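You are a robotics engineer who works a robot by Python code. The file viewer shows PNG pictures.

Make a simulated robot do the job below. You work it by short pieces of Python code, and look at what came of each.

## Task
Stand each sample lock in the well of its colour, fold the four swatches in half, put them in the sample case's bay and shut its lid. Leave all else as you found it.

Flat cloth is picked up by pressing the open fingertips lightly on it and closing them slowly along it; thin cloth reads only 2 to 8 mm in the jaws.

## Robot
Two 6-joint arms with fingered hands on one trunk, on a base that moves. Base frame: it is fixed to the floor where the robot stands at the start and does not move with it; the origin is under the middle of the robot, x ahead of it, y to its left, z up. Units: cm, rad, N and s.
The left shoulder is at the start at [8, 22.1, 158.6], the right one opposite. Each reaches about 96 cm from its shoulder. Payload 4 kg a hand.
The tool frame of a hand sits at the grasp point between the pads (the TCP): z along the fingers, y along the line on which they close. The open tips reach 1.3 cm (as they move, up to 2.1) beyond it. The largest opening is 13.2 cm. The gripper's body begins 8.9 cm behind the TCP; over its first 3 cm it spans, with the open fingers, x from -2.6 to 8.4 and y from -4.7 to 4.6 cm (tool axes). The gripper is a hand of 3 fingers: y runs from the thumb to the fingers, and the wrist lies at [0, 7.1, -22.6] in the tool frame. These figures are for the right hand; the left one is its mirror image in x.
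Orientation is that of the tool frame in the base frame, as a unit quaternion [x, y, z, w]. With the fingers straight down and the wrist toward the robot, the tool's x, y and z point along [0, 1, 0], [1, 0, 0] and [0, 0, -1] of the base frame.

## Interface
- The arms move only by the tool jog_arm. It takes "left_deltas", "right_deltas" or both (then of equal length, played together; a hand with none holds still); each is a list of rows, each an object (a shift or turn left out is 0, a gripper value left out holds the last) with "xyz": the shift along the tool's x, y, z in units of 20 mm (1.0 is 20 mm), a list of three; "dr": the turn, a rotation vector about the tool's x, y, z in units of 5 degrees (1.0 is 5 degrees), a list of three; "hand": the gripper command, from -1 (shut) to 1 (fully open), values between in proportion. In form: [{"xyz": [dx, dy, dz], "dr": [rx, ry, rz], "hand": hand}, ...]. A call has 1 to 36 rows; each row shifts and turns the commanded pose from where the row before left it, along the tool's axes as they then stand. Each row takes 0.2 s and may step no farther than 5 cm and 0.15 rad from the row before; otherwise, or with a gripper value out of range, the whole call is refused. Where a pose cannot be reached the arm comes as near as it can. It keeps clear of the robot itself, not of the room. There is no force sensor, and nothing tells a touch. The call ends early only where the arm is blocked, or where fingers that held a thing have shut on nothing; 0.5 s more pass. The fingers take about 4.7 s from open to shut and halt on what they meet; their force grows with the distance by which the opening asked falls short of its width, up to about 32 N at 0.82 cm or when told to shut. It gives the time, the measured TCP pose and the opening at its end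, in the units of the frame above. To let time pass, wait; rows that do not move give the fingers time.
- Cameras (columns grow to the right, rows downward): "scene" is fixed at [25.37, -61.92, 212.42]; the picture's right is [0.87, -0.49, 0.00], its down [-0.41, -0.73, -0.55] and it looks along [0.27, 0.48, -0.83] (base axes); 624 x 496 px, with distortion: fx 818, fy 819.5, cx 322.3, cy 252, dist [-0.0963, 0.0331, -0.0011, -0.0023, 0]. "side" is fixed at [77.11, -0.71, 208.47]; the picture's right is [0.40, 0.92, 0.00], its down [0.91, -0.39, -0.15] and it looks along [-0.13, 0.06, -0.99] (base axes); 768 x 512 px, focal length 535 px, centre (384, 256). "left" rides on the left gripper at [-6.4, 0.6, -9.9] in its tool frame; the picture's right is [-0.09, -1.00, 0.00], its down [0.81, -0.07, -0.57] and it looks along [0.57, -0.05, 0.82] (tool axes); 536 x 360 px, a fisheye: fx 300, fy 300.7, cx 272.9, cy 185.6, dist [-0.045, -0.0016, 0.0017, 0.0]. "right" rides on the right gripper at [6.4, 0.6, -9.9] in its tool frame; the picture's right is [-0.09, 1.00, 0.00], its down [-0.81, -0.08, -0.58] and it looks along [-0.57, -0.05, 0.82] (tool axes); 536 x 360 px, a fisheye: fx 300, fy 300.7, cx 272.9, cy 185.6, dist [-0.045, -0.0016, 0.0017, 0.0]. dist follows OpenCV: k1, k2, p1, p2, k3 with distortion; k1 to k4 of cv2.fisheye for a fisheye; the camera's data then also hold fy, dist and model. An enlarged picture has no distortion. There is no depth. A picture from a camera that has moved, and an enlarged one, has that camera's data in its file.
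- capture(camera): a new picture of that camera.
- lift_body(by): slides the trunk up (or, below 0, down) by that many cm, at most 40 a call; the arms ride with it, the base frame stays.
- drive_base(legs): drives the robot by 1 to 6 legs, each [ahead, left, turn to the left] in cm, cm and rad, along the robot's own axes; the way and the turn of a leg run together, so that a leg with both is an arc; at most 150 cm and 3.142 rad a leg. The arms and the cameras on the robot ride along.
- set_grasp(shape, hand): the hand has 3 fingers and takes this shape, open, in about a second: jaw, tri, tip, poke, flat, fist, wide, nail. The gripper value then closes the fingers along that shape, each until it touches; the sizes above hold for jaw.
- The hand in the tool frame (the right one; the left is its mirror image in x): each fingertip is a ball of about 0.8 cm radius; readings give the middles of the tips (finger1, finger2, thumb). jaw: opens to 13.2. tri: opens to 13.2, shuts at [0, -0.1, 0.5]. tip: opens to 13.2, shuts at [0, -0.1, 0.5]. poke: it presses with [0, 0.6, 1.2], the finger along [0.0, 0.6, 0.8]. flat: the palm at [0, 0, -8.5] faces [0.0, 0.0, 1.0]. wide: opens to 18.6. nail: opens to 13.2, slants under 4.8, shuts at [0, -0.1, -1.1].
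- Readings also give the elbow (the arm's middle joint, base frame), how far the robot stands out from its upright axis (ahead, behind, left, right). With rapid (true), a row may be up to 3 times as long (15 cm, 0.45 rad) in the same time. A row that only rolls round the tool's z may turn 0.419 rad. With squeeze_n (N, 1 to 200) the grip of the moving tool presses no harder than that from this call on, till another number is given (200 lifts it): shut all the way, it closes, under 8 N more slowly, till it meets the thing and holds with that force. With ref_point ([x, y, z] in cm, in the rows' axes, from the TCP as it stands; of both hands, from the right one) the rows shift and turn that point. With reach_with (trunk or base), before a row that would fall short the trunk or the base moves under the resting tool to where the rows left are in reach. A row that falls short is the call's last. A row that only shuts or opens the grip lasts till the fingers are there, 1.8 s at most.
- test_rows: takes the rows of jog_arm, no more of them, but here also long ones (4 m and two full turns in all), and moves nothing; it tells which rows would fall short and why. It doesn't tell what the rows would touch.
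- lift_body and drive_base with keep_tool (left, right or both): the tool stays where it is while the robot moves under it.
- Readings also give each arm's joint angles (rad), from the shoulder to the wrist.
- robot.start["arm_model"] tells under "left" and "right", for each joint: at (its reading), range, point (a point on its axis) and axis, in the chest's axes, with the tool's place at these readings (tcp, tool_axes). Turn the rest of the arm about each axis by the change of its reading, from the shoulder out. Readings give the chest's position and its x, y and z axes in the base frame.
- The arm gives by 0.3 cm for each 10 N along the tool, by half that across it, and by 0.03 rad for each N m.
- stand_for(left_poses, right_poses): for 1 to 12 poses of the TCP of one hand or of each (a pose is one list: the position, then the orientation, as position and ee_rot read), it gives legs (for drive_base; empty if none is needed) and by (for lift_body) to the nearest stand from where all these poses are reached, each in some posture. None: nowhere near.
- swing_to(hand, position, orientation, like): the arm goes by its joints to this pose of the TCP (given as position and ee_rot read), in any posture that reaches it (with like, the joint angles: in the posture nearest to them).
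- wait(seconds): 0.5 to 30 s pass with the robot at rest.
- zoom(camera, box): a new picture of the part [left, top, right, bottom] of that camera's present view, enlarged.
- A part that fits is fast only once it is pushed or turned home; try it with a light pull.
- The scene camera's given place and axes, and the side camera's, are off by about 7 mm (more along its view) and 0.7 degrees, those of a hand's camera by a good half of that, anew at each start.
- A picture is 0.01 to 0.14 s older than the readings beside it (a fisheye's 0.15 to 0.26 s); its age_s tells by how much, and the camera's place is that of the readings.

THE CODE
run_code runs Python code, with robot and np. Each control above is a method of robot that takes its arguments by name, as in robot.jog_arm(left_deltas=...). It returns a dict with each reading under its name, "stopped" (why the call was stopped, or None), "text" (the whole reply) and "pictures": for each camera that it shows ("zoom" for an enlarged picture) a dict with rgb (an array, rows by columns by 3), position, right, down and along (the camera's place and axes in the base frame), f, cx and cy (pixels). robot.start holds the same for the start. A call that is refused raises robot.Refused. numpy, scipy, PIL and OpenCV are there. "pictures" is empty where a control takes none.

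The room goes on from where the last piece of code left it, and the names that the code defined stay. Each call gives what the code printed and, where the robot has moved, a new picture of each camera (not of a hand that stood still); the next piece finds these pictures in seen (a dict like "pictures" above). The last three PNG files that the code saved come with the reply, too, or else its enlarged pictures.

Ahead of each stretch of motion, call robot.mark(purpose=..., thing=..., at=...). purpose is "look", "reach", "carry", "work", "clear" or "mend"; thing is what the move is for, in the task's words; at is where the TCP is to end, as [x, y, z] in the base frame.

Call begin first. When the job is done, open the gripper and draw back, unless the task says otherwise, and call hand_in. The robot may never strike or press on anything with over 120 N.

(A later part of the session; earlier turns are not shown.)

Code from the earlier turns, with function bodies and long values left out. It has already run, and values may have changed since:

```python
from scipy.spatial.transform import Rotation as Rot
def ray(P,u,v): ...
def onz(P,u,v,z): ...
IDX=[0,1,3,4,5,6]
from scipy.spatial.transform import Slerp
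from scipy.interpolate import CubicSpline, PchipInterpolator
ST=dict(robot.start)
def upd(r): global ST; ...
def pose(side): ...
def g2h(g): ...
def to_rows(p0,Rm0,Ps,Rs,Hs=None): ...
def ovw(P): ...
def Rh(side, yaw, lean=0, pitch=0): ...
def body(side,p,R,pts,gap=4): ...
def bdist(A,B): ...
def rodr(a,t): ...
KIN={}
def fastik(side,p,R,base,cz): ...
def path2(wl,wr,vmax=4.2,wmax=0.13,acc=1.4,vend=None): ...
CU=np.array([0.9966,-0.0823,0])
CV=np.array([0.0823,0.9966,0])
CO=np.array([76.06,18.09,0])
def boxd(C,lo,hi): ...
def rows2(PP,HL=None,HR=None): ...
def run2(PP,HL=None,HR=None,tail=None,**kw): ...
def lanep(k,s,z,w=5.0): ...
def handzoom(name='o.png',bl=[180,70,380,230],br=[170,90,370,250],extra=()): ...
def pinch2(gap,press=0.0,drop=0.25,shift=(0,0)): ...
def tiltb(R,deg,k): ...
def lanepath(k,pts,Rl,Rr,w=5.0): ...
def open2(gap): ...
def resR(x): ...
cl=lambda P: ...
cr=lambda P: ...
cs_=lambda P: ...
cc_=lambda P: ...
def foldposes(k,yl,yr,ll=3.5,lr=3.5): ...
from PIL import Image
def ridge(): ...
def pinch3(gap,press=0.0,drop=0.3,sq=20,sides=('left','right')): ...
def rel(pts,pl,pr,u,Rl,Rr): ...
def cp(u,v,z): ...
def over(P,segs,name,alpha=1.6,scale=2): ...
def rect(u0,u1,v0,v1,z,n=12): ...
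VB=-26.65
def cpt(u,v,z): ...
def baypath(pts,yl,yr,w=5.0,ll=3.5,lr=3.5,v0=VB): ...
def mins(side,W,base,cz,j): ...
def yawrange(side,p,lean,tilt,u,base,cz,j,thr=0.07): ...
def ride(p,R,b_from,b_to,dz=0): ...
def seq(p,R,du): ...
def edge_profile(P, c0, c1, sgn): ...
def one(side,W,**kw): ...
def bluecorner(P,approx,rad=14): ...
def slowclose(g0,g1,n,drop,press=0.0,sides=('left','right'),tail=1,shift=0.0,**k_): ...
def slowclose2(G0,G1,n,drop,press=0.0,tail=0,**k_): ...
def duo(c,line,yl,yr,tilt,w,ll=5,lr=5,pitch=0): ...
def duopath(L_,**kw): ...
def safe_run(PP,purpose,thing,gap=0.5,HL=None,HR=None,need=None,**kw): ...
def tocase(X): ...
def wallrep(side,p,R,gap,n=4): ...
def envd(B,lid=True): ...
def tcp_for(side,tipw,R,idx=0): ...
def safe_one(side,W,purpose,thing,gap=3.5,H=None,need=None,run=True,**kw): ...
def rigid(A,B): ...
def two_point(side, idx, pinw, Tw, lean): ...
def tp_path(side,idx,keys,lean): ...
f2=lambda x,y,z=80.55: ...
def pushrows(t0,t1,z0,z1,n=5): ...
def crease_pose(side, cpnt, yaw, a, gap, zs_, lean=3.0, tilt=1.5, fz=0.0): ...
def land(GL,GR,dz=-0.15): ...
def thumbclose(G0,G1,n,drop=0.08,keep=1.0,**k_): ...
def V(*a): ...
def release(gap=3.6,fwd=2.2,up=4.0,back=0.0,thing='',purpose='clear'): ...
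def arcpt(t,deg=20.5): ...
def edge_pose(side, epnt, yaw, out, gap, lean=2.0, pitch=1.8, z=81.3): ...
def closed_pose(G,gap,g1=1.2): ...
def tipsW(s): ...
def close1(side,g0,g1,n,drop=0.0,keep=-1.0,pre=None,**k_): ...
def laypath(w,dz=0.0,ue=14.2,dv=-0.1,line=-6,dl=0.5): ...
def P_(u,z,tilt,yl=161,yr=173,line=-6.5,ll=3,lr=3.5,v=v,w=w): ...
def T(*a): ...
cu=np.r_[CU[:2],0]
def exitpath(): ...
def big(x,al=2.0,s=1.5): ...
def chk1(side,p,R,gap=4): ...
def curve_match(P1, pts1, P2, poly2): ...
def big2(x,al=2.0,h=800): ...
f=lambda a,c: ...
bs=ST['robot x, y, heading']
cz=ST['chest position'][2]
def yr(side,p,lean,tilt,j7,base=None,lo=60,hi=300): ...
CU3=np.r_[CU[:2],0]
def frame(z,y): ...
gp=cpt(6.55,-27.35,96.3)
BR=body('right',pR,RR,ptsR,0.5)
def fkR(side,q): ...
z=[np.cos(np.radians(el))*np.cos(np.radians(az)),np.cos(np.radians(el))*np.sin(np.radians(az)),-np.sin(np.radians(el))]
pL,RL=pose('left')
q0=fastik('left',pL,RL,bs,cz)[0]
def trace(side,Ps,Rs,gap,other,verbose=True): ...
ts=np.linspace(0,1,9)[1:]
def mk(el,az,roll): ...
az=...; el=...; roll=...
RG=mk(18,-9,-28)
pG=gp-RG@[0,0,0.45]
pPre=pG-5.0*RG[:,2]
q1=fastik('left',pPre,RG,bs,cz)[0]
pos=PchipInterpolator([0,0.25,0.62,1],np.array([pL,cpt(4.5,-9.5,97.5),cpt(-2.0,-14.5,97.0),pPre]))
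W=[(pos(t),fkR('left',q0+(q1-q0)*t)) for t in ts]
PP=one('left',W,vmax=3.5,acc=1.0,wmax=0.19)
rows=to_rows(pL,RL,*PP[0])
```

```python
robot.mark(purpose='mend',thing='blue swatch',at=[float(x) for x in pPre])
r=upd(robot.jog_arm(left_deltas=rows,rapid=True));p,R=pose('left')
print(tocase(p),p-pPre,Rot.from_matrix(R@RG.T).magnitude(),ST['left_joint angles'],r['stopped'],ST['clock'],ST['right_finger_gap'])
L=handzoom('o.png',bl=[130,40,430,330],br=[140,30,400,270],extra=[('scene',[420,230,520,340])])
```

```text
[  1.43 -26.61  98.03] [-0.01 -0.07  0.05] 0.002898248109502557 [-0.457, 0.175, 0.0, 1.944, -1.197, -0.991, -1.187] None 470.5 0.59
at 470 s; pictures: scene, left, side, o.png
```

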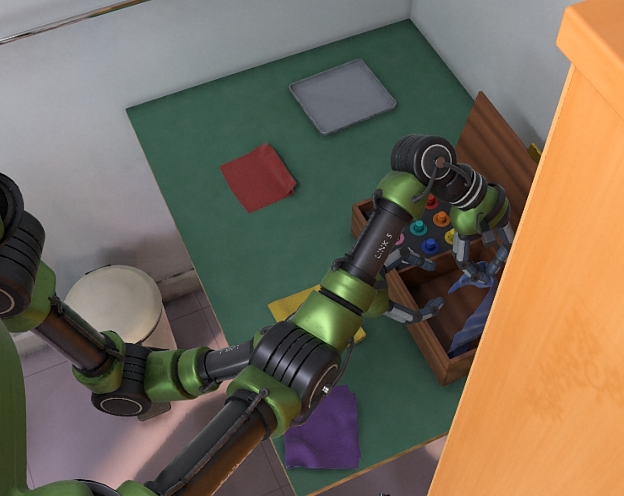

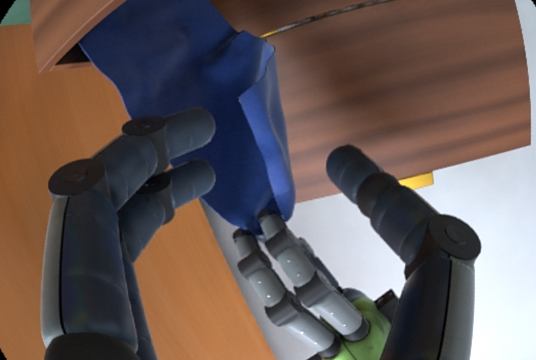

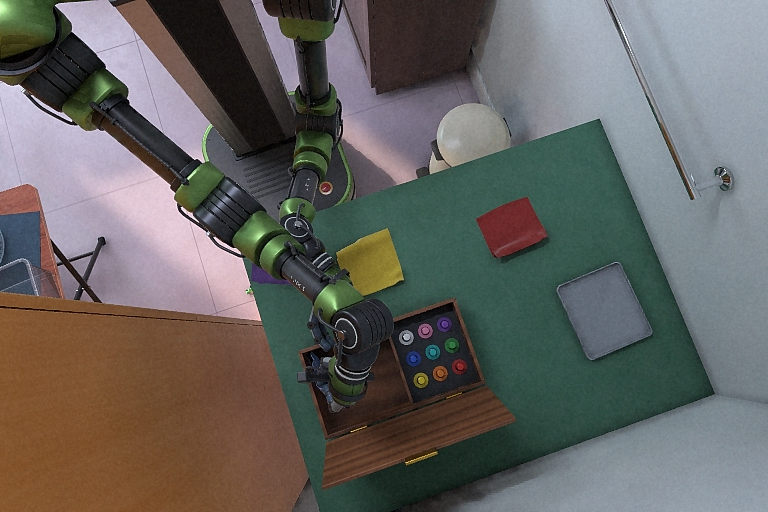

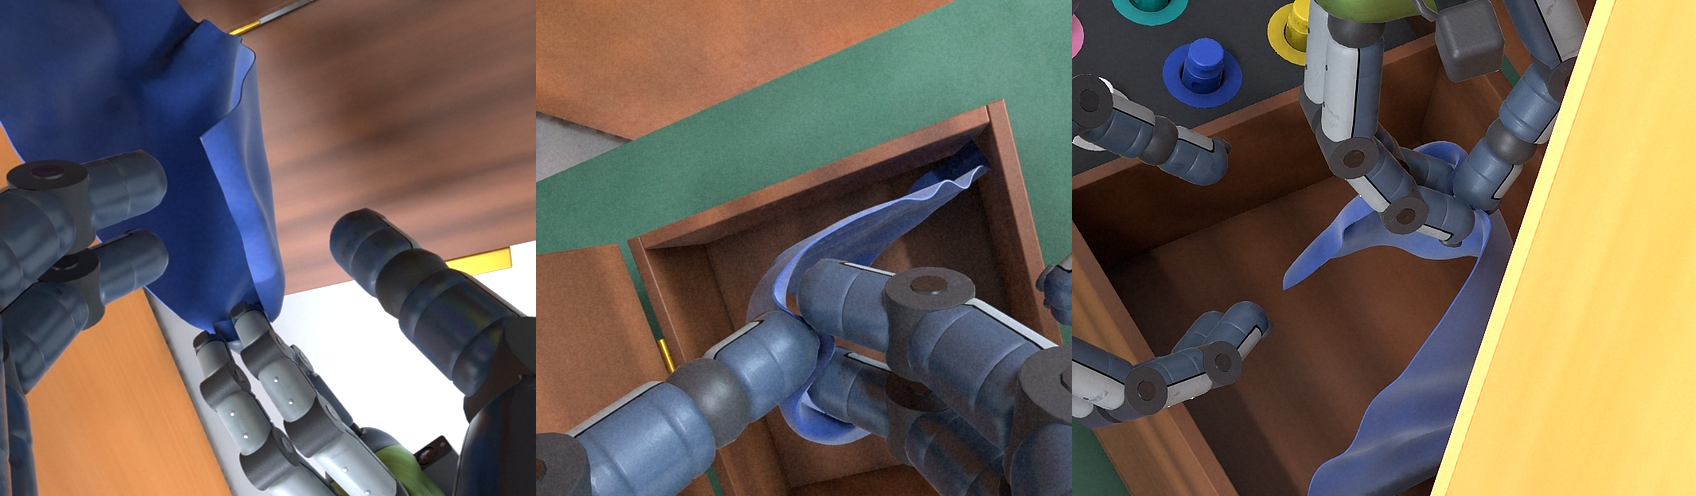

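```python
A=cl(L[0]);C=cc_(L[2]);print('corner now',T((A,200,137),(C,212,289)))
p,R=pose('left');tgt=pG+0.3*RG[:,2]
PP=one('left',[(tgt,RG)],vmax=1.4,acc=0.6);n=len(PP[0][0]);print(trace('left',*PP[0],4.5,BR,False))
rows=to_rows(p,R,*PP[0],[g2h(4.5-1.2*(i+1)/n) for i in range(n)])+[{'hand':g2h(g)} for g in (2.6,1.9,1.2)]
robot.mark(purpose='mend',thing='blue swatch',at=[float(x) for x in tgt])
r=upd(robot.jog_arm(left_deltas=rows));print(tocase(pose('left')[0]),ST['left_finger_gap'],r['stopped'])
L=handzoom('o.png',bl=[170,60,380,260],br=[140,30,400,270],extra=[('scene',[430,245,510,325])])
```

```text
corner now (array([  4.31, -27.93,  95.12]), ([0.04, 0.04],))
[ 0.65  3.1   4.53 -3.17]
[  6.35 -27.31  96.34] 1.2 None
at 475 s; pictures: scene, left, side, o.png
```

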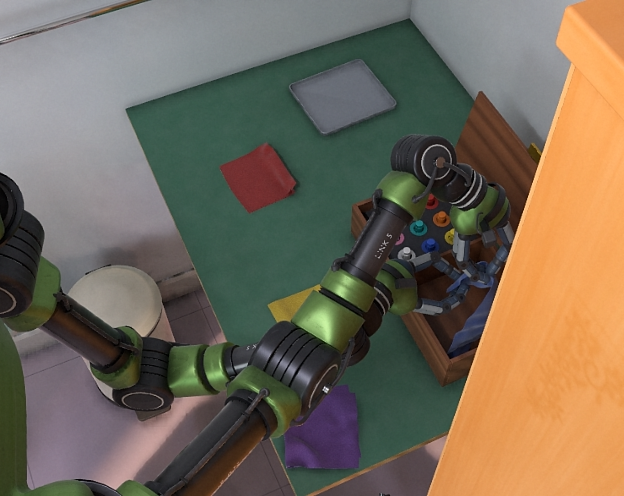

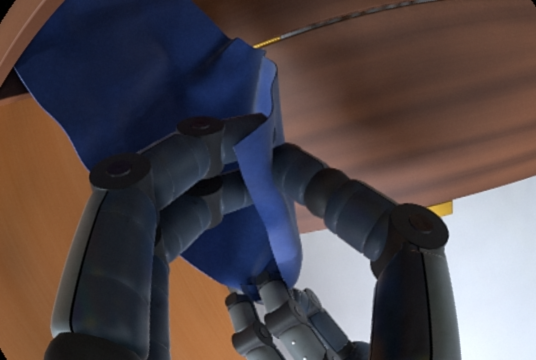

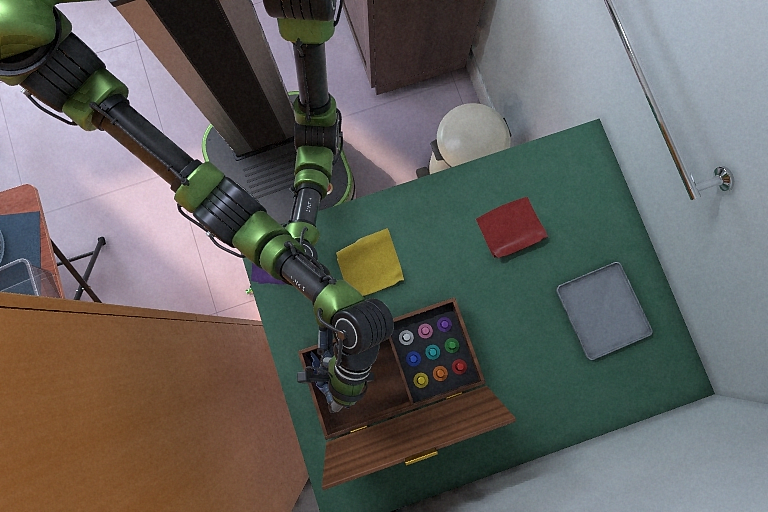

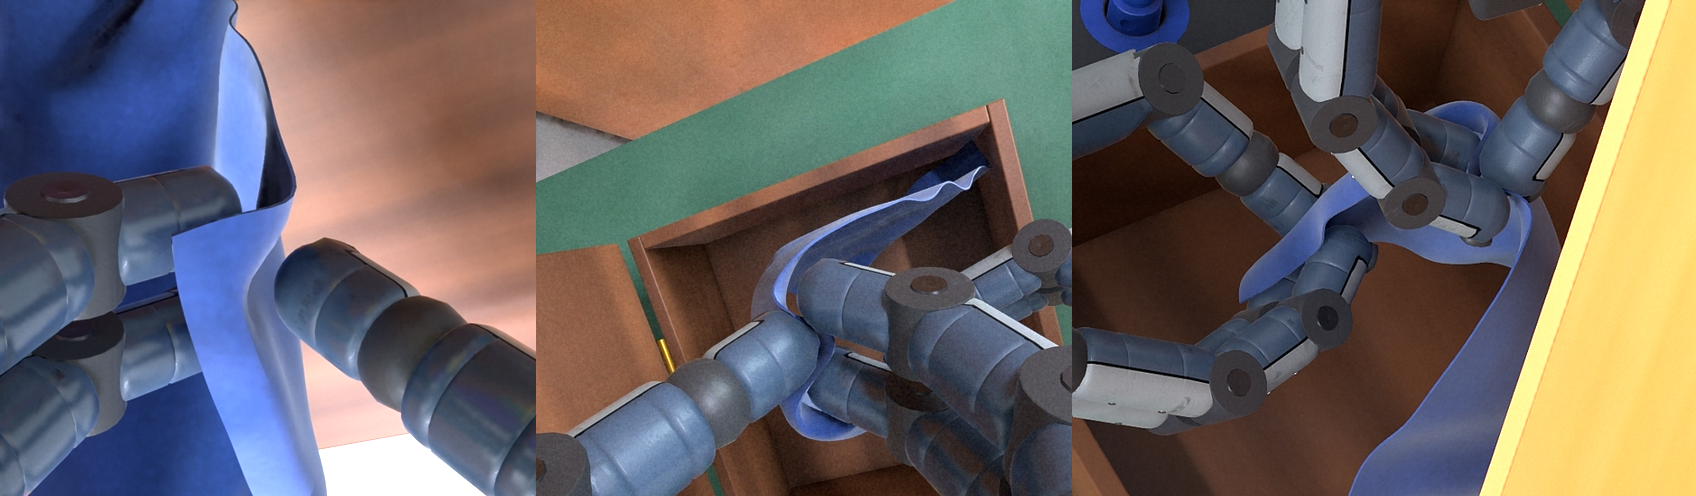

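```python
r=upd(robot.jog_arm(left_deltas=[{'hand':-1}],squeeze_n=10));print(ST['left_finger_gap'],ST['left_fingertips'],r['stopped'])
def trace2(PP,gap=0.5,verbose=False):
    prev={s:ST[s+'_joint angles'][6] for s in ('left','right')};out=[];bs=ST['robot x, y, heading'];cz=ST['chest position'][2]
    for i in range(len(PP[0][0])):
        Bs=[];ms=[];es=[];row=[]
        for side,(Ps,Rs) in zip(('left','right'),PP):
            K=KIN[side];q,ov,pts=fastik(side,Ps[i],Rs[i],bs,cz);q[6]+=2*np.pi*np.round((prev[side]-q[6])/(2*np.pi));prev[side]=q[6]
            ms.append(min(np.minimum(q-K['lo'],K['hi']-q)[IDX].min(),-ov/15));B=body(side,Ps[i],Rs[i],pts,gap);Bs.append(B);e=envd(B);e.pop('table');es.append(min(e.values()));row+=[tocase(Ps[i]).round(1)]
        out.append((ms[0],ms[1],bdist(*Bs),min(es),np.linalg.norm(PP[0][0][i]-PP[1][0][i])))
        if verbose: print(*row,np.round(out[-1],2))
    out=np.array(out);return dict(mL=out[:,0].min().round(2),mR=out[:,1].min().round(2),arms=out[:,2].min().round(2),env=out[:,3].min().round(2),dmax=out[:,4].max().round(2),n=len(out))
pL,RL=pose('left');pR,RR=pose('right')
(pl1,Rl1),(pr1,Rr1)=duo(cpt(15.5,VB,106.0),-4.7,181,178,25,4.8,5,5)
q0=fastik('left',pL,RL,bs,cz)[0];q1=fastik('left',pl1,Rl1,bs,cz)[0];print(q0,q1)
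if q1[6]>0:q1[6]-=2*np.pi
ts=np.linspace(0,1,7)[1:]
posL=PchipInterpolator([0,0.35,0.7,1],np.array([pL,cpt(7.0,-23.6,98.6),cpt(11,-22.0,102.8),pl1]));posR=PchipInterpolator([0,0.35,0.7,1],np.array([pR,cpt(9.8,-31.2,104.2),cpt(12.8,-31.4,105.2),pr1]))
sl=Slerp([0,1],Rot.from_matrix([RR,Rr1]))
WL=[(posL(t),fkR('left',q0+(q1-q0)*t)) for t in ts];WL[-1]=(pl1,Rl1);WR=[(posR(t),sl(min(1,t*1.15)).as_matrix()) for t in ts]
PP=path2(WL,WR,vmax=2.5,acc=0.6,wmax=0.12);print(trace2(PP,verbose=True))
```

```text
0.0 [[-1.15, 0.52, 0.65], [1.26, 0.51, 0.61], [0.08, -0.62, 0.62]] None
[-0.42  0.29  0.    1.73 -1.23 -0.93 -1.09] [-0.16  0.9   0.    1.38 -0.13 -1.15 -2.9 ]
[  6.3 -27.1  96.4] [  8.3 -31.  104. ] [0.83 0.19 4.66 4.99 8.83]
[  6.3 -26.6  96.6] [  8.4 -31.1 104.1] [0.81 0.22 3.79 5.32 8.97]
[  6.4 -25.8  96.9] [  8.6 -31.1 104.1] [0.79 0.28 2.54 5.9  9.19]
[  6.5 -24.9  97.4] [  9.  -31.1 104.1] [0.77 0.31 1.11 6.65 9.47]
[  6.8 -24.   98.1] [  9.4 -31.2 104.2] [0.76 0.28 0.1  7.51 9.75]
[  7.2 -23.4  99. ] [ 10.  -31.2 104.3] [0.76 0.26 0.   8.62 9.89]
[  8.1 -22.8 100. ] [ 10.8 -31.3 104.5] [0.79 0.24 0.21 9.84 9.93]
[  9.2 -22.4 101.2] [ 11.6 -31.3 104.8] [ 0.77  0.22 -0.19  9.32  9.95]
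[ 10.5 -22.1 102.4] [ 12.5 -31.4 105.1] [0.62 0.21 0.36 8.77 9.91]
[ 11.7 -22.  103.4] [ 13.3 -31.4 105.4] [0.49 0.19 0.47 8.26 9.78]
[ 13.  -21.9 104.3] [ 14.  -31.4 105.6] [0.36 0.17 1.29 7.76 9.72]
[ 14.  -21.8 105.1] [ 14.7 -31.4 105.8] [0.25 0.17 1.72 7.22 9.67]
[ 14.8 -21.8 105.6] [ 15.1 -31.4 105.9] [0.17 0.16 2.05 6.83 9.63]
[ 15.3 -21.8 105.9] [ 15.4 -31.4 106. ] [0.12 0.16 2.13 6.59 9.61]
[ 15.5 -21.8 106. ] [ 15.5 -31.4 106. ] [0.11 0.16 2.12 6.5  9.6 ]
{'mL': np.float64(0.11), 'mR': np.float64(0.16), 'arms': np.float64(-0.19), 'env': np.float64(4.99), 'dmax': np.float64(9.95), 'n': 15}
at 477 s; pictures: scene, left, side
```

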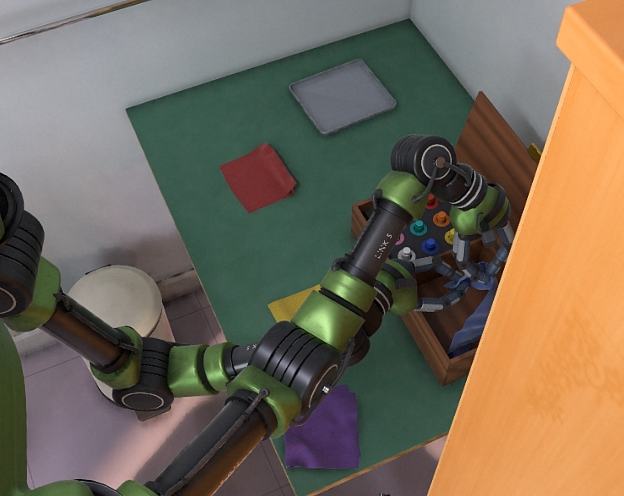

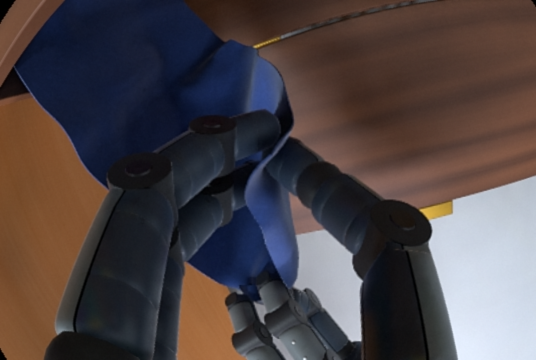

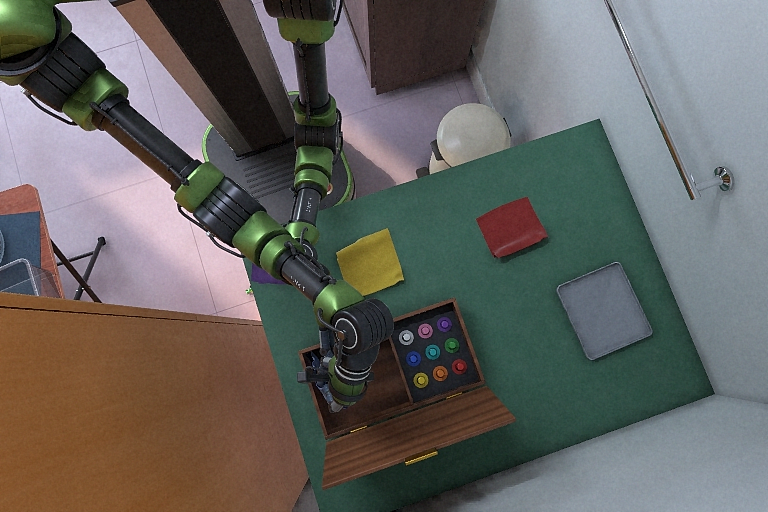

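```python
Rm=tiltb(Rh('right',175,10),18,cu)
best=None
for a1,a2 in ((-35,-40),(-45,-50),(-55,-55)):
  for e1 in (22,30):
    WL=[(cpt(6.6,-24.8,97.6),mk(e1,a1*0.7,-40)),(cpt(9.0,-22.8,101.2),tiltb(Rh('left',198,22),34,cu)),(cpt(12.8,-22.0,104.4),tiltb(Rh('left',186,10),28,cu)),(pl1,Rl1)]
    WR=[(cpt(9.3,-31.1,104.1),tiltb(Rh('right',170,-2),13,cu)),(cpt(11.3,-31.2,104.6),Rm),(cpt(13.9,-31.4,105.5),tiltb(Rh('right',177,7),22,cu)),(pr1,Rr1)]
    PP_=path2(WL,WR,vmax=2.5,acc=0.6,wmax=0.12);t=trace2(PP_);print(a1,e1,t)
    if best is None or t['arms']>best[0]: best=(t['arms'],PP_)
PP=best[1];print(trace2(PP,verbose=True))
```

```text
-35 22 {'mL': np.float64(0.11), 'mR': np.float64(0.16), 'arms': np.float64(2.12), 'env': np.float64(4.88), 'dmax': np.float64(9.6), 'n': 16}
-35 30 {'mL': np.float64(0.11), 'mR': np.float64(0.16), 'arms': np.float64(2.12), 'env': np.float64(4.91), 'dmax': np.float64(9.6), 'n': 16}
-45 22 {'mL': np.float64(0.11), 'mR': np.float64(0.16), 'arms': np.float64(2.12), 'env': np.float64(4.89), 'dmax': np.float64(9.6), 'n': 16}
-45 30 {'mL': np.float64(0.11), 'mR': np.float64(0.16), 'arms': np.float64(2.12), 'env': np.float64(4.91), 'dmax': np.float64(9.6), 'n': 16}
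-55 22 {'mL': np.float64(0.11), 'mR': np.float64(0.16), 'arms': np.float64(2.12), 'env': np.float64(4.6), 'dmax': np.float64(9.6), 'n': 17}
-55 30 {'mL': np.float64(0.11), 'mR': np.float64(0.16), 'arms': np.float64(2.12), 'env': np.float64(4.91), 'dmax': np.float64(9.6), 'n': 17}
[  6.3 -27.2  96.4] [  8.3 -31.  104. ] [0.83 0.19 4.67 4.88 8.83]
[  6.3 -26.9  96.4] [  8.4 -31.  104. ] [0.81 0.25 4.74 4.94 8.93]
[  6.3 -26.4  96.6] [  8.5 -31.1 104.1] [0.79 0.32 4.82 5.08 9.07]
[  6.4 -25.8  96.8] [  8.8 -31.1 104.1] [0.76 0.3  4.91 5.17 9.23]
[  6.5 -25.2  97.3] [  9.1 -31.1 104.1] [0.74 0.28 4.99 5.39 9.37]
[  6.7 -24.6  97.8] [  9.4 -31.1 104.1] [0.72 0.27 5.07 6.1  9.48]
[  7.  -24.1  98.5] [  9.8 -31.1 104.2] [0.71 0.26 5.05 7.55 9.48]
[  7.6 -23.5  99.4] [ 10.3 -31.2 104.3] [0.72 0.25 4.98 8.83 9.43]
[  8.4 -23.1 100.4] [ 10.8 -31.2 104.5] [0.61 0.24 4.91 9.7  9.38]
[  9.2 -22.7 101.4] [ 11.4 -31.2 104.6] [0.47 0.22 4.88 9.06 9.35]
[ 10.3 -22.4 102.5] [ 12.2 -31.3 104.9] [0.37 0.2  4.87 8.84 9.4 ]
[ 11.7 -22.1 103.6] [ 13.2 -31.4 105.3] [0.27 0.19 4.88 8.13 9.49]
[ 13.1 -22.  104.6] [ 14.1 -31.4 105.6] [0.2  0.18 3.71 7.47 9.53]
[ 14.4 -21.9 105.4] [ 14.9 -31.4 105.8] [0.14 0.17 2.72 6.95 9.56]
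[ 15.2 -21.9 105.8] [ 15.3 -31.4 106. ] [0.12 0.16 2.26 6.63 9.59]
[ 15.5 -21.8 106. ] [ 15.5 -31.4 106. ] [0.11 0.16 2.12 6.5  9.6 ]
{'mL': np.float64(0.11), 'mR': np.float64(0.16), 'arms': np.float64(2.12), 'env': np.float64(4.88), 'dmax': np.float64(9.6), 'n': 16}
at 477 s; pictures: none, as the robot has not moved
```

```python
def run_tr(PP,purpose,thing,gap=0.5,HL=None,HR=None,need=None,**kw):
    t=trace2(PP,gap);print({k:float(v) for k,v in t.items()})
    lim=dict(arms=0.8,mL=0.04,mR=0.04,env=0.5);lim.update(need or {})
    bad={k:t[k] for k in lim if t[k]<lim[k]}
    if bad: print('NOT RUN',bad);return None
    rl,rr=rows2(PP);tt=robot.test_rows(left_deltas=rl,right_deltas=rr)['text']
    if not tt.startswith('every row'): print('NOT RUN',tt);return None
    robot.mark(purpose=purpose,thing=thing,at=[float(x) for x in (PP[0][0][-1]+PP[1][0][-1])/2])
    return run2(PP,HL,HR,**kw)
r=run_tr(PP,'mend','blue swatch')
print(ST['left_joint angles'])
L=handzoom('o.png',bl=[110,0,430,300],br=[110,0,430,300],extra=[('scene',[420,230,530,360])])
```

```text
{'mL': 0.11, 'mR': 0.16, 'arms': 2.12, 'env': 4.88, 'dmax': 9.6, 'n': 16.0}
left [ 89.74  -4.98 106.08] err [ 0.03 -0.02  0.08] ang 0.002 gap 0.0 [[-1.2, 0.37, 0.62], [1.26, 0.5, 0.58], [0.03, -0.49, 0.45]]
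right [ 88.95 -14.52 106.  ] err [0.03 0.01 0.  ] ang 0.006 gap 0.59 [[1.21, 0.66, 0.35], [-1.17, 0.7, 0.37], [-0.04, -0.65, 0.04]]
rows 16 t 481.0 stopped None
[-0.169, 0.89, 0.0, 1.424, -0.138, -1.18, -2.899]
at 481 s; pictures: scene, right, left, side, o.png
```

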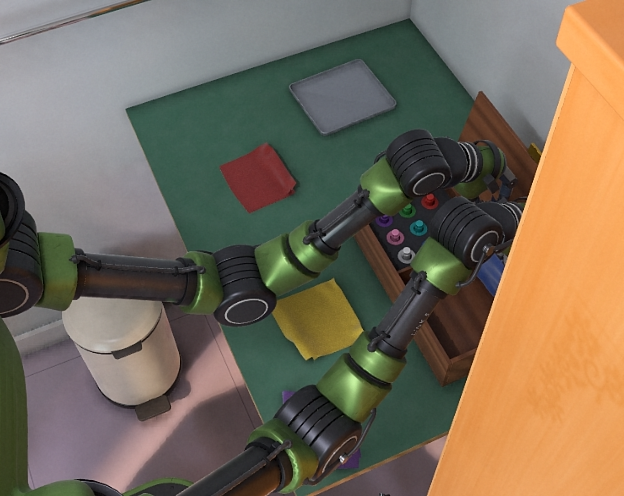

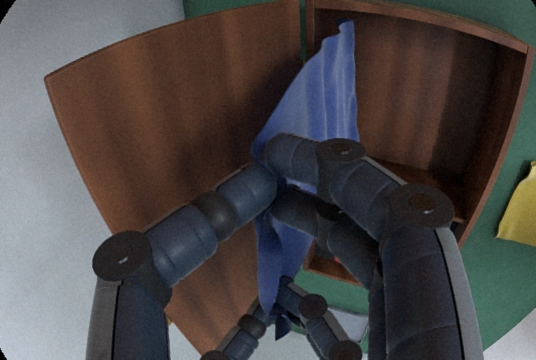

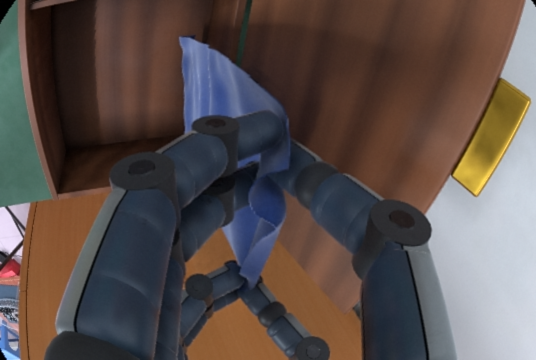

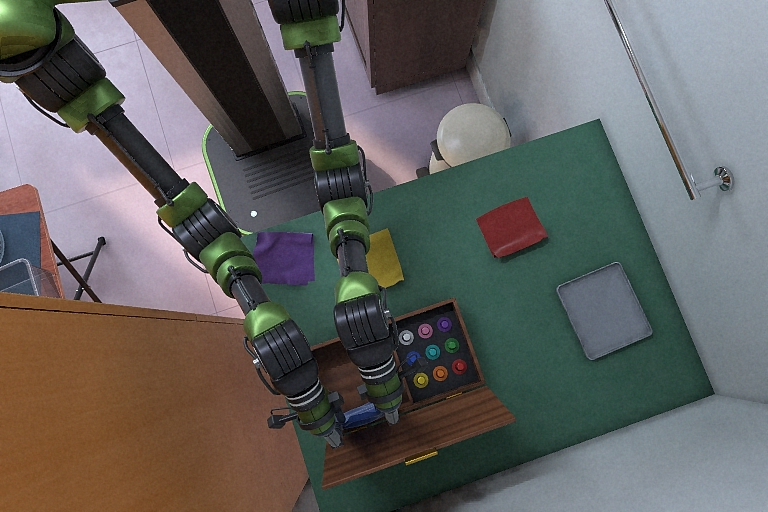

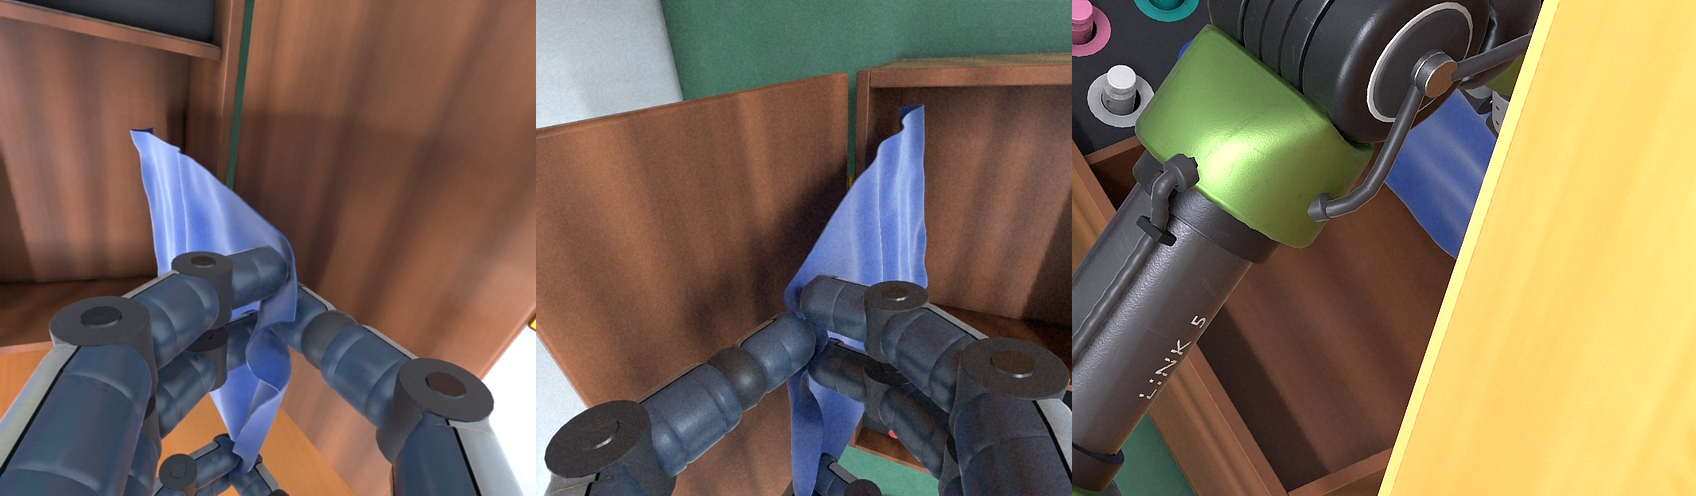

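```python
Za=robot.zoom(camera='left',box=[150,15,260,125])['pictures']['zoom'];Zb=robot.zoom(camera='right',box=[280,5,390,115])['pictures']['zoom'];Zs=robot.zoom(camera='side',box=[335,385,405,435])['pictures']['zoom']
Image.fromarray(np.hstack([big(x,2.0,1.0) for x in (Za,Zb,Zs)])).save('o.png')
def onv(P,u,v,vv):
    o,d=ray(P,u,v);a=tocase(o);b=tocase(o+d);t=(vv-a[1])/(b[1]-a[1]);return (a+(b-a)*t).round(1)
A,B=cl(L[0]),cr(L[1])
for uv in [(131,129),(153,130)]: print('L',[tocase(onz(A,*uv,z)).round(1) for z in (80.6,82,84)])
for uv in [(385,105),(365,106)]: print('R',[tocase(onz(B,*uv,z)).round(1) for z in (80.6,82,84)])
Zc=cc_(L[2]);print('scene edge',[tocase(onz(Zc,1440-1072,238,z)).round(1) for z in (80.6,82,84)],[tocase(onz(Zc,1393-1072,183,z)).round(1) for z in (80.6,82,84)])
```

```text
L [array([ 15. , -23. ,  80.6]), array([ 14.8, -22.7,  82. ]), array([ 14.6, -22.2,  84. ])]
L [array([ 16.7, -22.9,  80.6]), array([ 16.4, -22.6,  82. ]), array([ 16. , -22.1,  84. ])]
R [array([ 17.7, -34.3,  80.6]), array([ 17.5, -34.4,  82. ]), array([ 17.1, -34.7,  84. ])]
R [array([ 19.2, -34.2,  80.6]), array([ 18.9, -34.4,  82. ]), array([ 18.5, -34.6,  84. ])]
scene edge [array([ 17.7, -24. ,  80.6]), array([ 17. , -24.6,  82. ]), array([ 16.1, -25.5,  84. ])] [array([ 17.2, -20.2,  80.6]), array([ 16.6, -20.9,  82. ]), array([ 15.6, -21.9,  84. ])]
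at 483 s; pictures: o.png
```

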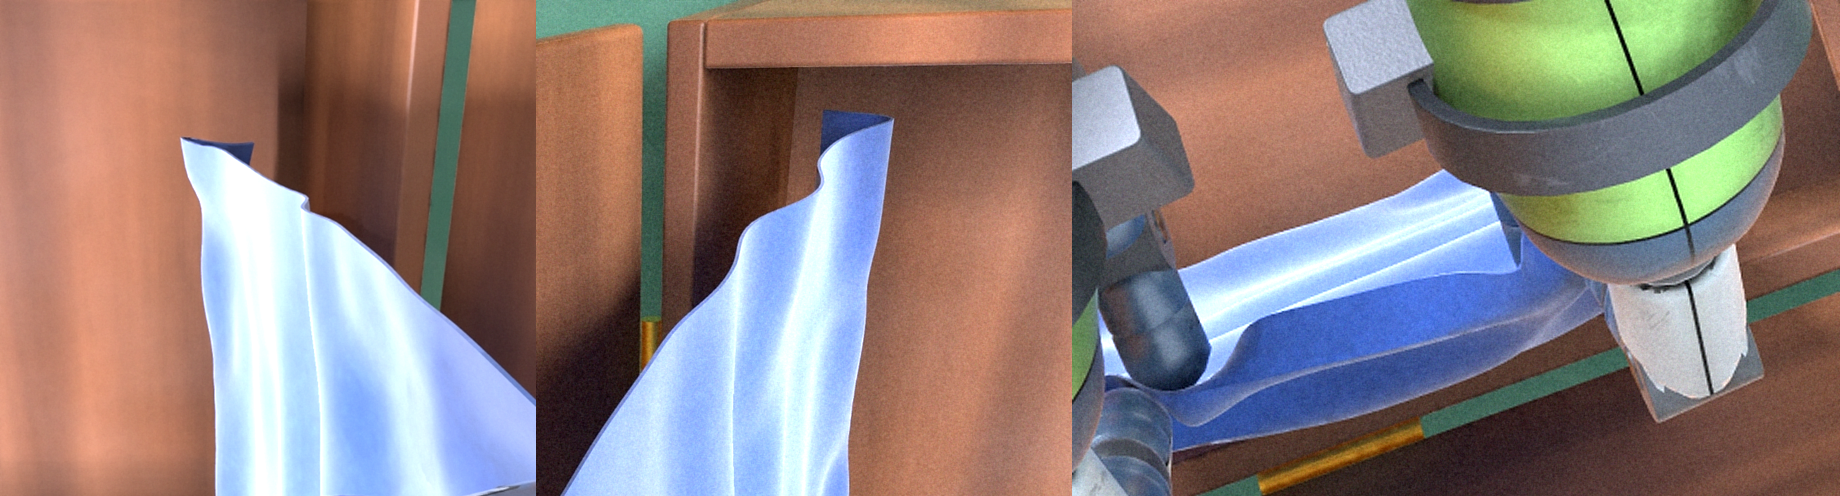

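```python
def duoz(u,z,tilt,line=-4.7,dzr=0.0,dur=0.0,yl=181.5,yr=178,w=4.8,ll=5,lr=5,v=VB):
    a,b=duo(cpt(u,v,z),line,yl,yr,tilt,w,ll,lr)
    o=np.array([0,0,dzr/2])+CU3*dur/2
    return (a[0]-o,a[1]),(b[0]+o,b[1])
def zpath(Ls,**kw): return path2([x[0] for x in Ls],[x[1] for x in Ls],**kw)
Ls=[duoz(15.0,103.3,24,-8,-0.8,v=VB+0.2),duoz(12.0,99.8,20,-7,-0.8,v=VB+0.2),duoz(8.0,95.9,14,-5.5,-0.8,v=VB+0.1),duoz(4.6,92.8,8,-4.7,-0.8)]
PP=zpath(Ls,vmax=1.5,acc=0.5)
r=run_tr(PP,'mend','blue swatch')
L=handzoom('o.png',bl=[150,0,470,300],br=[70,0,390,300],extra=[('side',[305,335,415,445])])
```

```text
{'mL': 0.11, 'mR': 0.17, 'arms': 2.12, 'env': 3.2, 'dmax': 9.66, 'n': 16.0}
left [78.85 -4.02 93.16] err [ 0.01  0.04 -0.04] ang 0.010 gap 0.0 [[-1.2, 0.37, 0.62], [1.26, 0.5, 0.58], [0.03, -0.49, 0.45]]
right [ 77.96 -13.67  92.35] err [-0.1  -0.04 -0.05] ang 0.007 gap 0.59 [[1.21, 0.66, 0.35], [-1.17, 0.7, 0.37], [-0.04, -0.65, 0.04]]
rows 16 t 487.1 stopped None
at 487 s; pictures: scene, right, left, side, o.png
```

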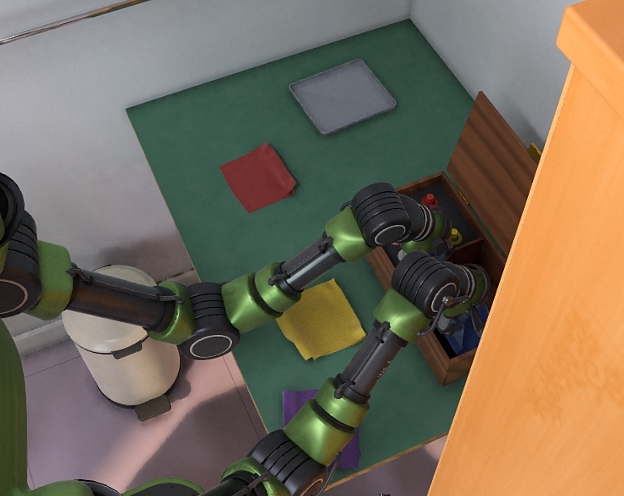

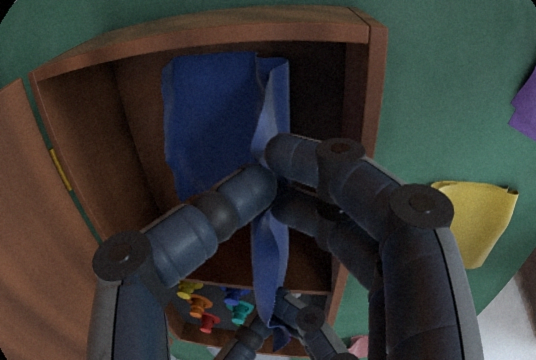

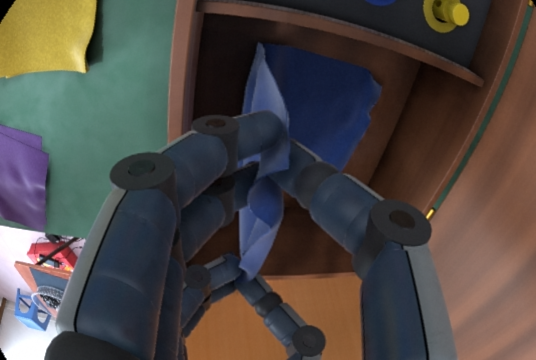

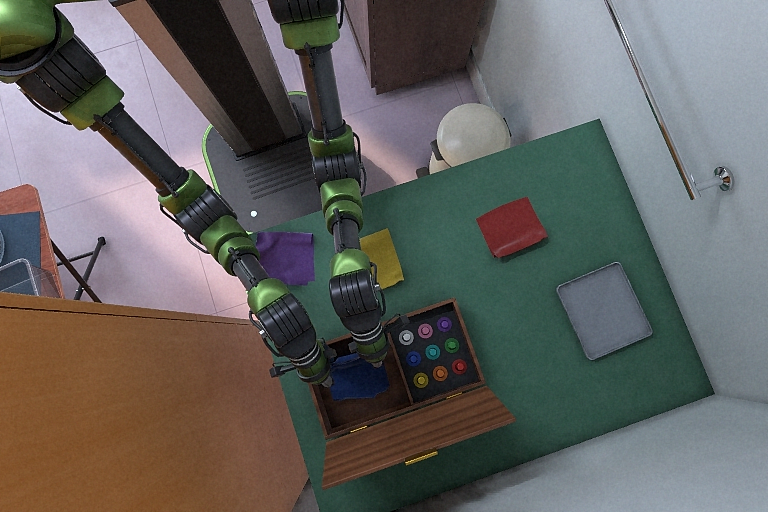

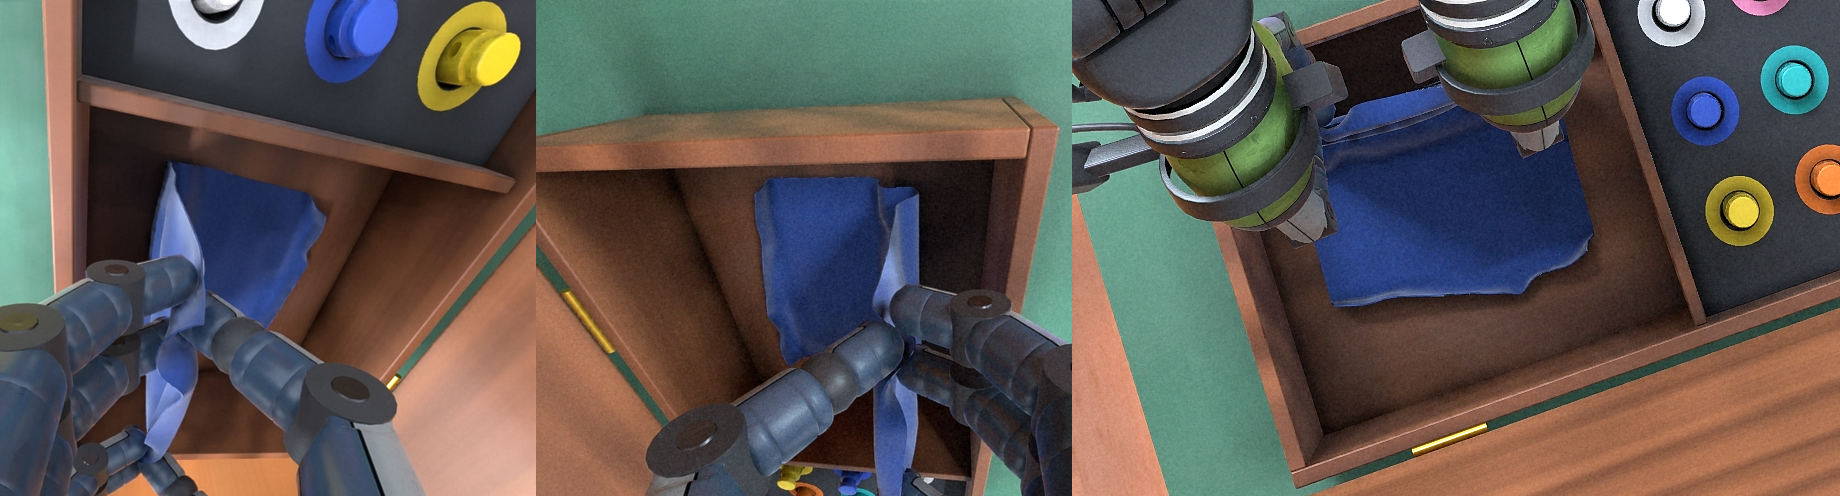

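```python
Za=robot.zoom(camera='left',box=[240,25,400,185])['pictures']['zoom'];Zb=robot.zoom(camera='right',box=[145,40,305,200])['pictures']['zoom'];Zs=robot.zoom(camera='side',box=[322,358,398,408])['pictures']['zoom']
Image.fromarray(np.hstack([big(x,2.6,1.05) for x in (Za,Zb,Zs)])).save('o.png')
Zc=robot.zoom(camera='scene',box=[430,290,510,370])['pictures']['zoom'];Image.fromarray(big(Zc,2.6,1.2)).save('p.png')
```

```text
at 488 s; pictures: o.png, p.png
```

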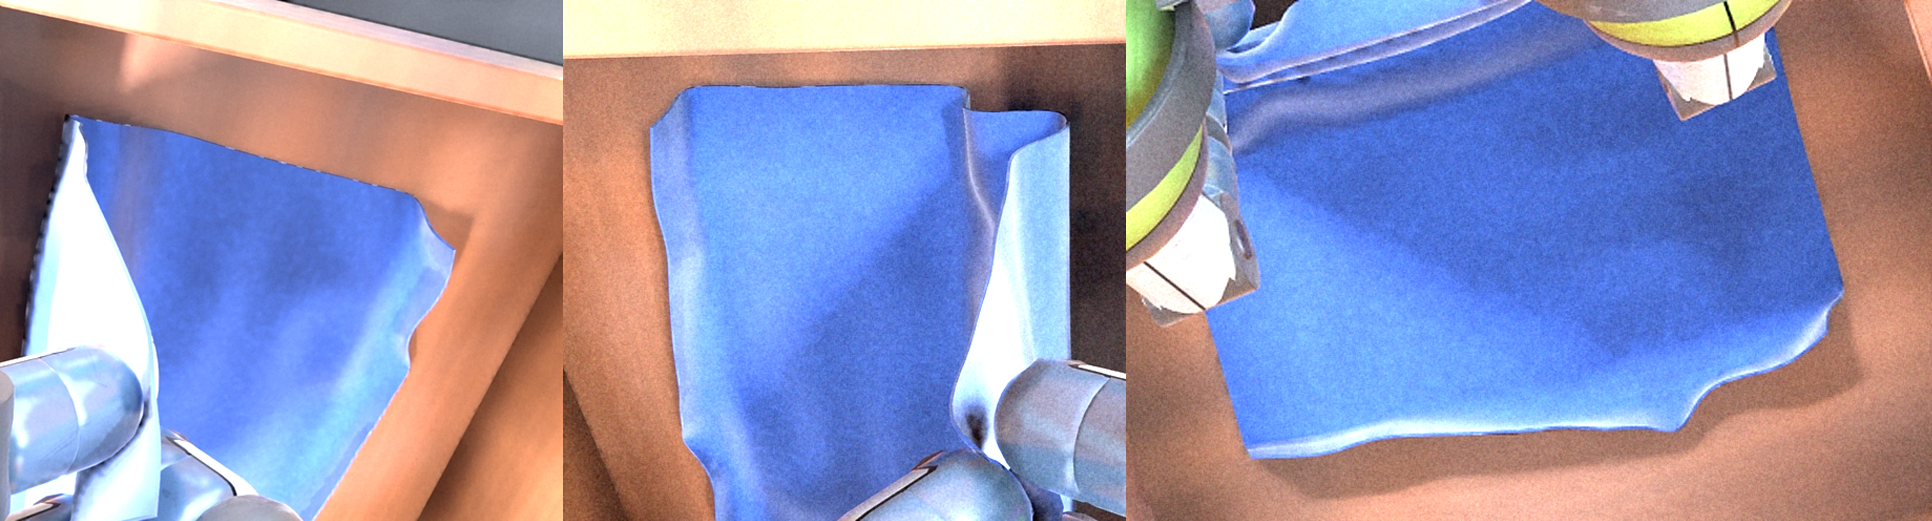

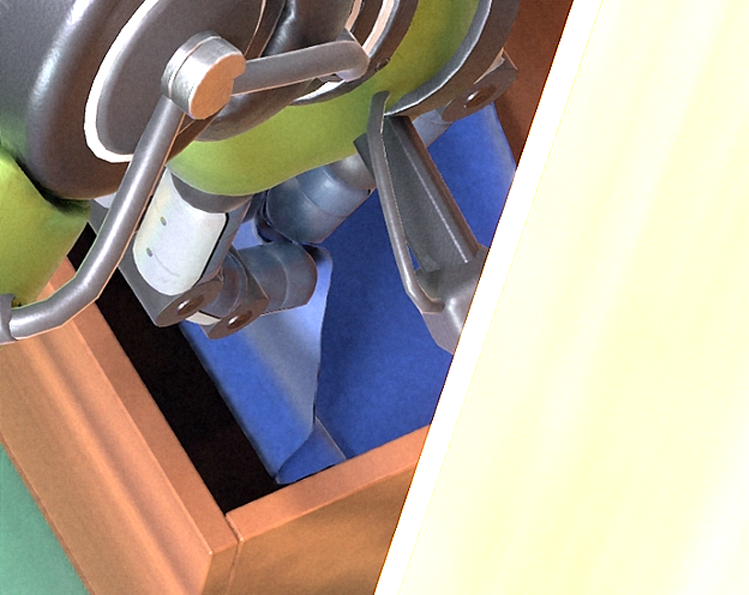

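```python
A,B,C,D=cl(Za),cr(Zb),cs_(Zs),cc_(Zc);k=1/1.05
print('bottom R corner',T((B,88*k,128*k),(C,124*k,455*k)))
print('bottom L corner',T((A,455*k,251*k),(C,702*k,325*k)))
print('lip base L',T((A,415*k,197*k),(C,716*k,290*k)),'lip base R',tocase(onz(B,128*k,87*k,80.6)).round(1))
print('bend R',T((B,505*k,120*k),(D,277/1.2,483/1.2)),'ridge R',tocase(onz(B,403*k,90*k,80.7)).round(1))
print('bend L',[tocase(onz(A,68*k,117*k,z)).round(1) for z in (80.6,81.5,82.5)])
print([tocase(pose(s)[0]).round(2) for s in ('left','right')])
```

```text
bottom R corner (array([ 13.29, -33.54,  82.77]), ([0.08, 0.08],))
bottom L corner (array([ 14.57, -20.8 ,  83.  ]), ([0.06, 0.06],))
lip base L (array([ 14.16, -20.3 ,  80.93]), ([0.04, 0.04],)) lip base R [ 13.3 -33.8  80.6]
bend R (array([  4.68, -33.67,  82.74]), ([0.02, 0.02],)) ridge R [  7.  -33.7  80.7]
bend L [array([  5.1, -20.1,  80.6]), array([  5. , -19.8,  81.5]), array([  4.8, -19.6,  82.5])]
[array([  4.6 , -21.81,  93.16]), array([  4.51, -31.5 ,  92.35])]
at 488 s; pictures: none, as the robot has not moved
```

```python
vv=VB-0.25
Ls=[duoz(8.3,91.2,4,-4.7,-0.7,-0.4,v=vv+0.1,w=4.8,ll=4.5,lr=4.5),duoz(11.3,87.8,3,-4.7,-0.4,-0.9,v=vv,ll=4,lr=4),duoz(12.5,85.0,5,-4.7,-0.1,-1.2,v=vv,ll=3.5,lr=3.5),duoz(12.9,83.5,7,-4.7,0,-1.3,v=vv,ll=3.5,lr=3)]
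for a,b in Ls: print(tocase(a[0]).round(1),tocase(b[0]).round(1),trace2([([a[0]],[a[1]]),([b[0]],[b[1]])]),wallrep('left',*a,0.5,2),wallrep('right',*b,0.5,2))
a,b=Ls[-1];print(wallrep('left',*a,3,3),wallrep('right',*b,3,3))
```

```text
[  8.5 -22.   91.6] [  8.1 -31.6  90.8] {'mL': np.float64(0.12), 'mR': np.float64(0.2), 'arms': np.float64(1.92), 'env': np.float64(2.8), 'dmax': np.float64(9.63), 'n': 1} [(3.51, 'div', 'fa_tip'), (4.23, 'div', 'fa_dist')] [(2.8, 'right', 'fb_tip'), (3.24, 'right', 'fb_dist')]
[ 11.8 -22.1  88. ] [ 10.8 -31.7  87.6] {'mL': np.float64(0.14), 'mR': np.float64(0.21), 'arms': np.float64(1.53), 'env': np.float64(1.94), 'dmax': np.float64(9.65), 'n': 1} [(2.86, 'div', 'fa_dist'), (3.1, 'div', 'fa_tip')] [(1.94, 'right', 'fb_dist'), (2.44, 'right', 'fb_tip')]
[ 13.1 -22.1  85. ] [ 11.9 -31.7  85. ] {'mL': np.float64(0.15), 'mR': np.float64(0.23), 'arms': np.float64(1.16), 'env': np.float64(0.91), 'dmax': np.float64(9.67), 'n': 1} [(0.91, 'far', 't_mid'), (2.12, 'lid', 't_mid')] [(1.53, 'right', 'fb_mid'), (1.89, 'far', 't_mid')]
[ 13.6 -22.1  83.5] [ 12.2 -31.7  83.5] {'mL': np.float64(0.17), 'mR': np.float64(0.23), 'arms': np.float64(0.97), 'env': np.float64(0.3), 'dmax': np.float64(9.69), 'n': 1} [(0.3, 'far', 't_mid'), (1.73, 'lid', 't_mid')] [(1.54, 'far', 't_mid'), (1.57, 'right', 'fb_mid')]
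[(-0.19, 'far', 't_mid'), (1.23, 'lid', 't_mid'), (1.3, 'far', 't_dist')] [(1.04, 'far', 't_mid'), (1.54, 'right', 'fb_mid'), (1.83, 'right', 'fb_base')]
at 488 s; pictures: none, as the robot has not moved
```

```python
Ls=[duoz(8.3,91.2,4,-4.7,-0.7,-0.4,v=vv+0.1,w=4.8,ll=4.5,lr=4.5),duoz(11.3,87.8,5,-4.7,-0.4,-0.9,v=vv,ll=4,lr=4),duoz(12.5,84.6,11,-4.7,-0.1,-1.2,v=vv,ll=3.5,lr=3.5)]
PP=zpath(Ls,vmax=1.4,acc=0.5,vend=0.3)
r=run_tr(PP,'mend','blue swatch')
L=handzoom('o.png',bl=[110,30,410,300],br=[130,70,430,340],extra=[('side',[305,335,415,445])])
```

```text
{'mL': 0.12, 'mR': 0.2, 'arms': 1.16, 'env': 1.39, 'dmax': 9.72, 'n': 13.0}
left [87.28 -4.97 84.6 ] err [-0.01  0.04 -0.05] ang 0.008 gap 0.0 [[-1.2, 0.37, 0.62], [1.26, 0.5, 0.58], [0.03, -0.49, 0.45]]
right [ 85.39 -14.46  84.61] err [0.08 0.02 0.06] ang 0.007 gap 0.59 [[1.21, 0.66, 0.35], [-1.17, 0.7, 0.37], [-0.04, -0.65, 0.04]]
rows 13 t 491.2 stopped None
at 492 s; pictures: scene, right, left, side, o.png
```

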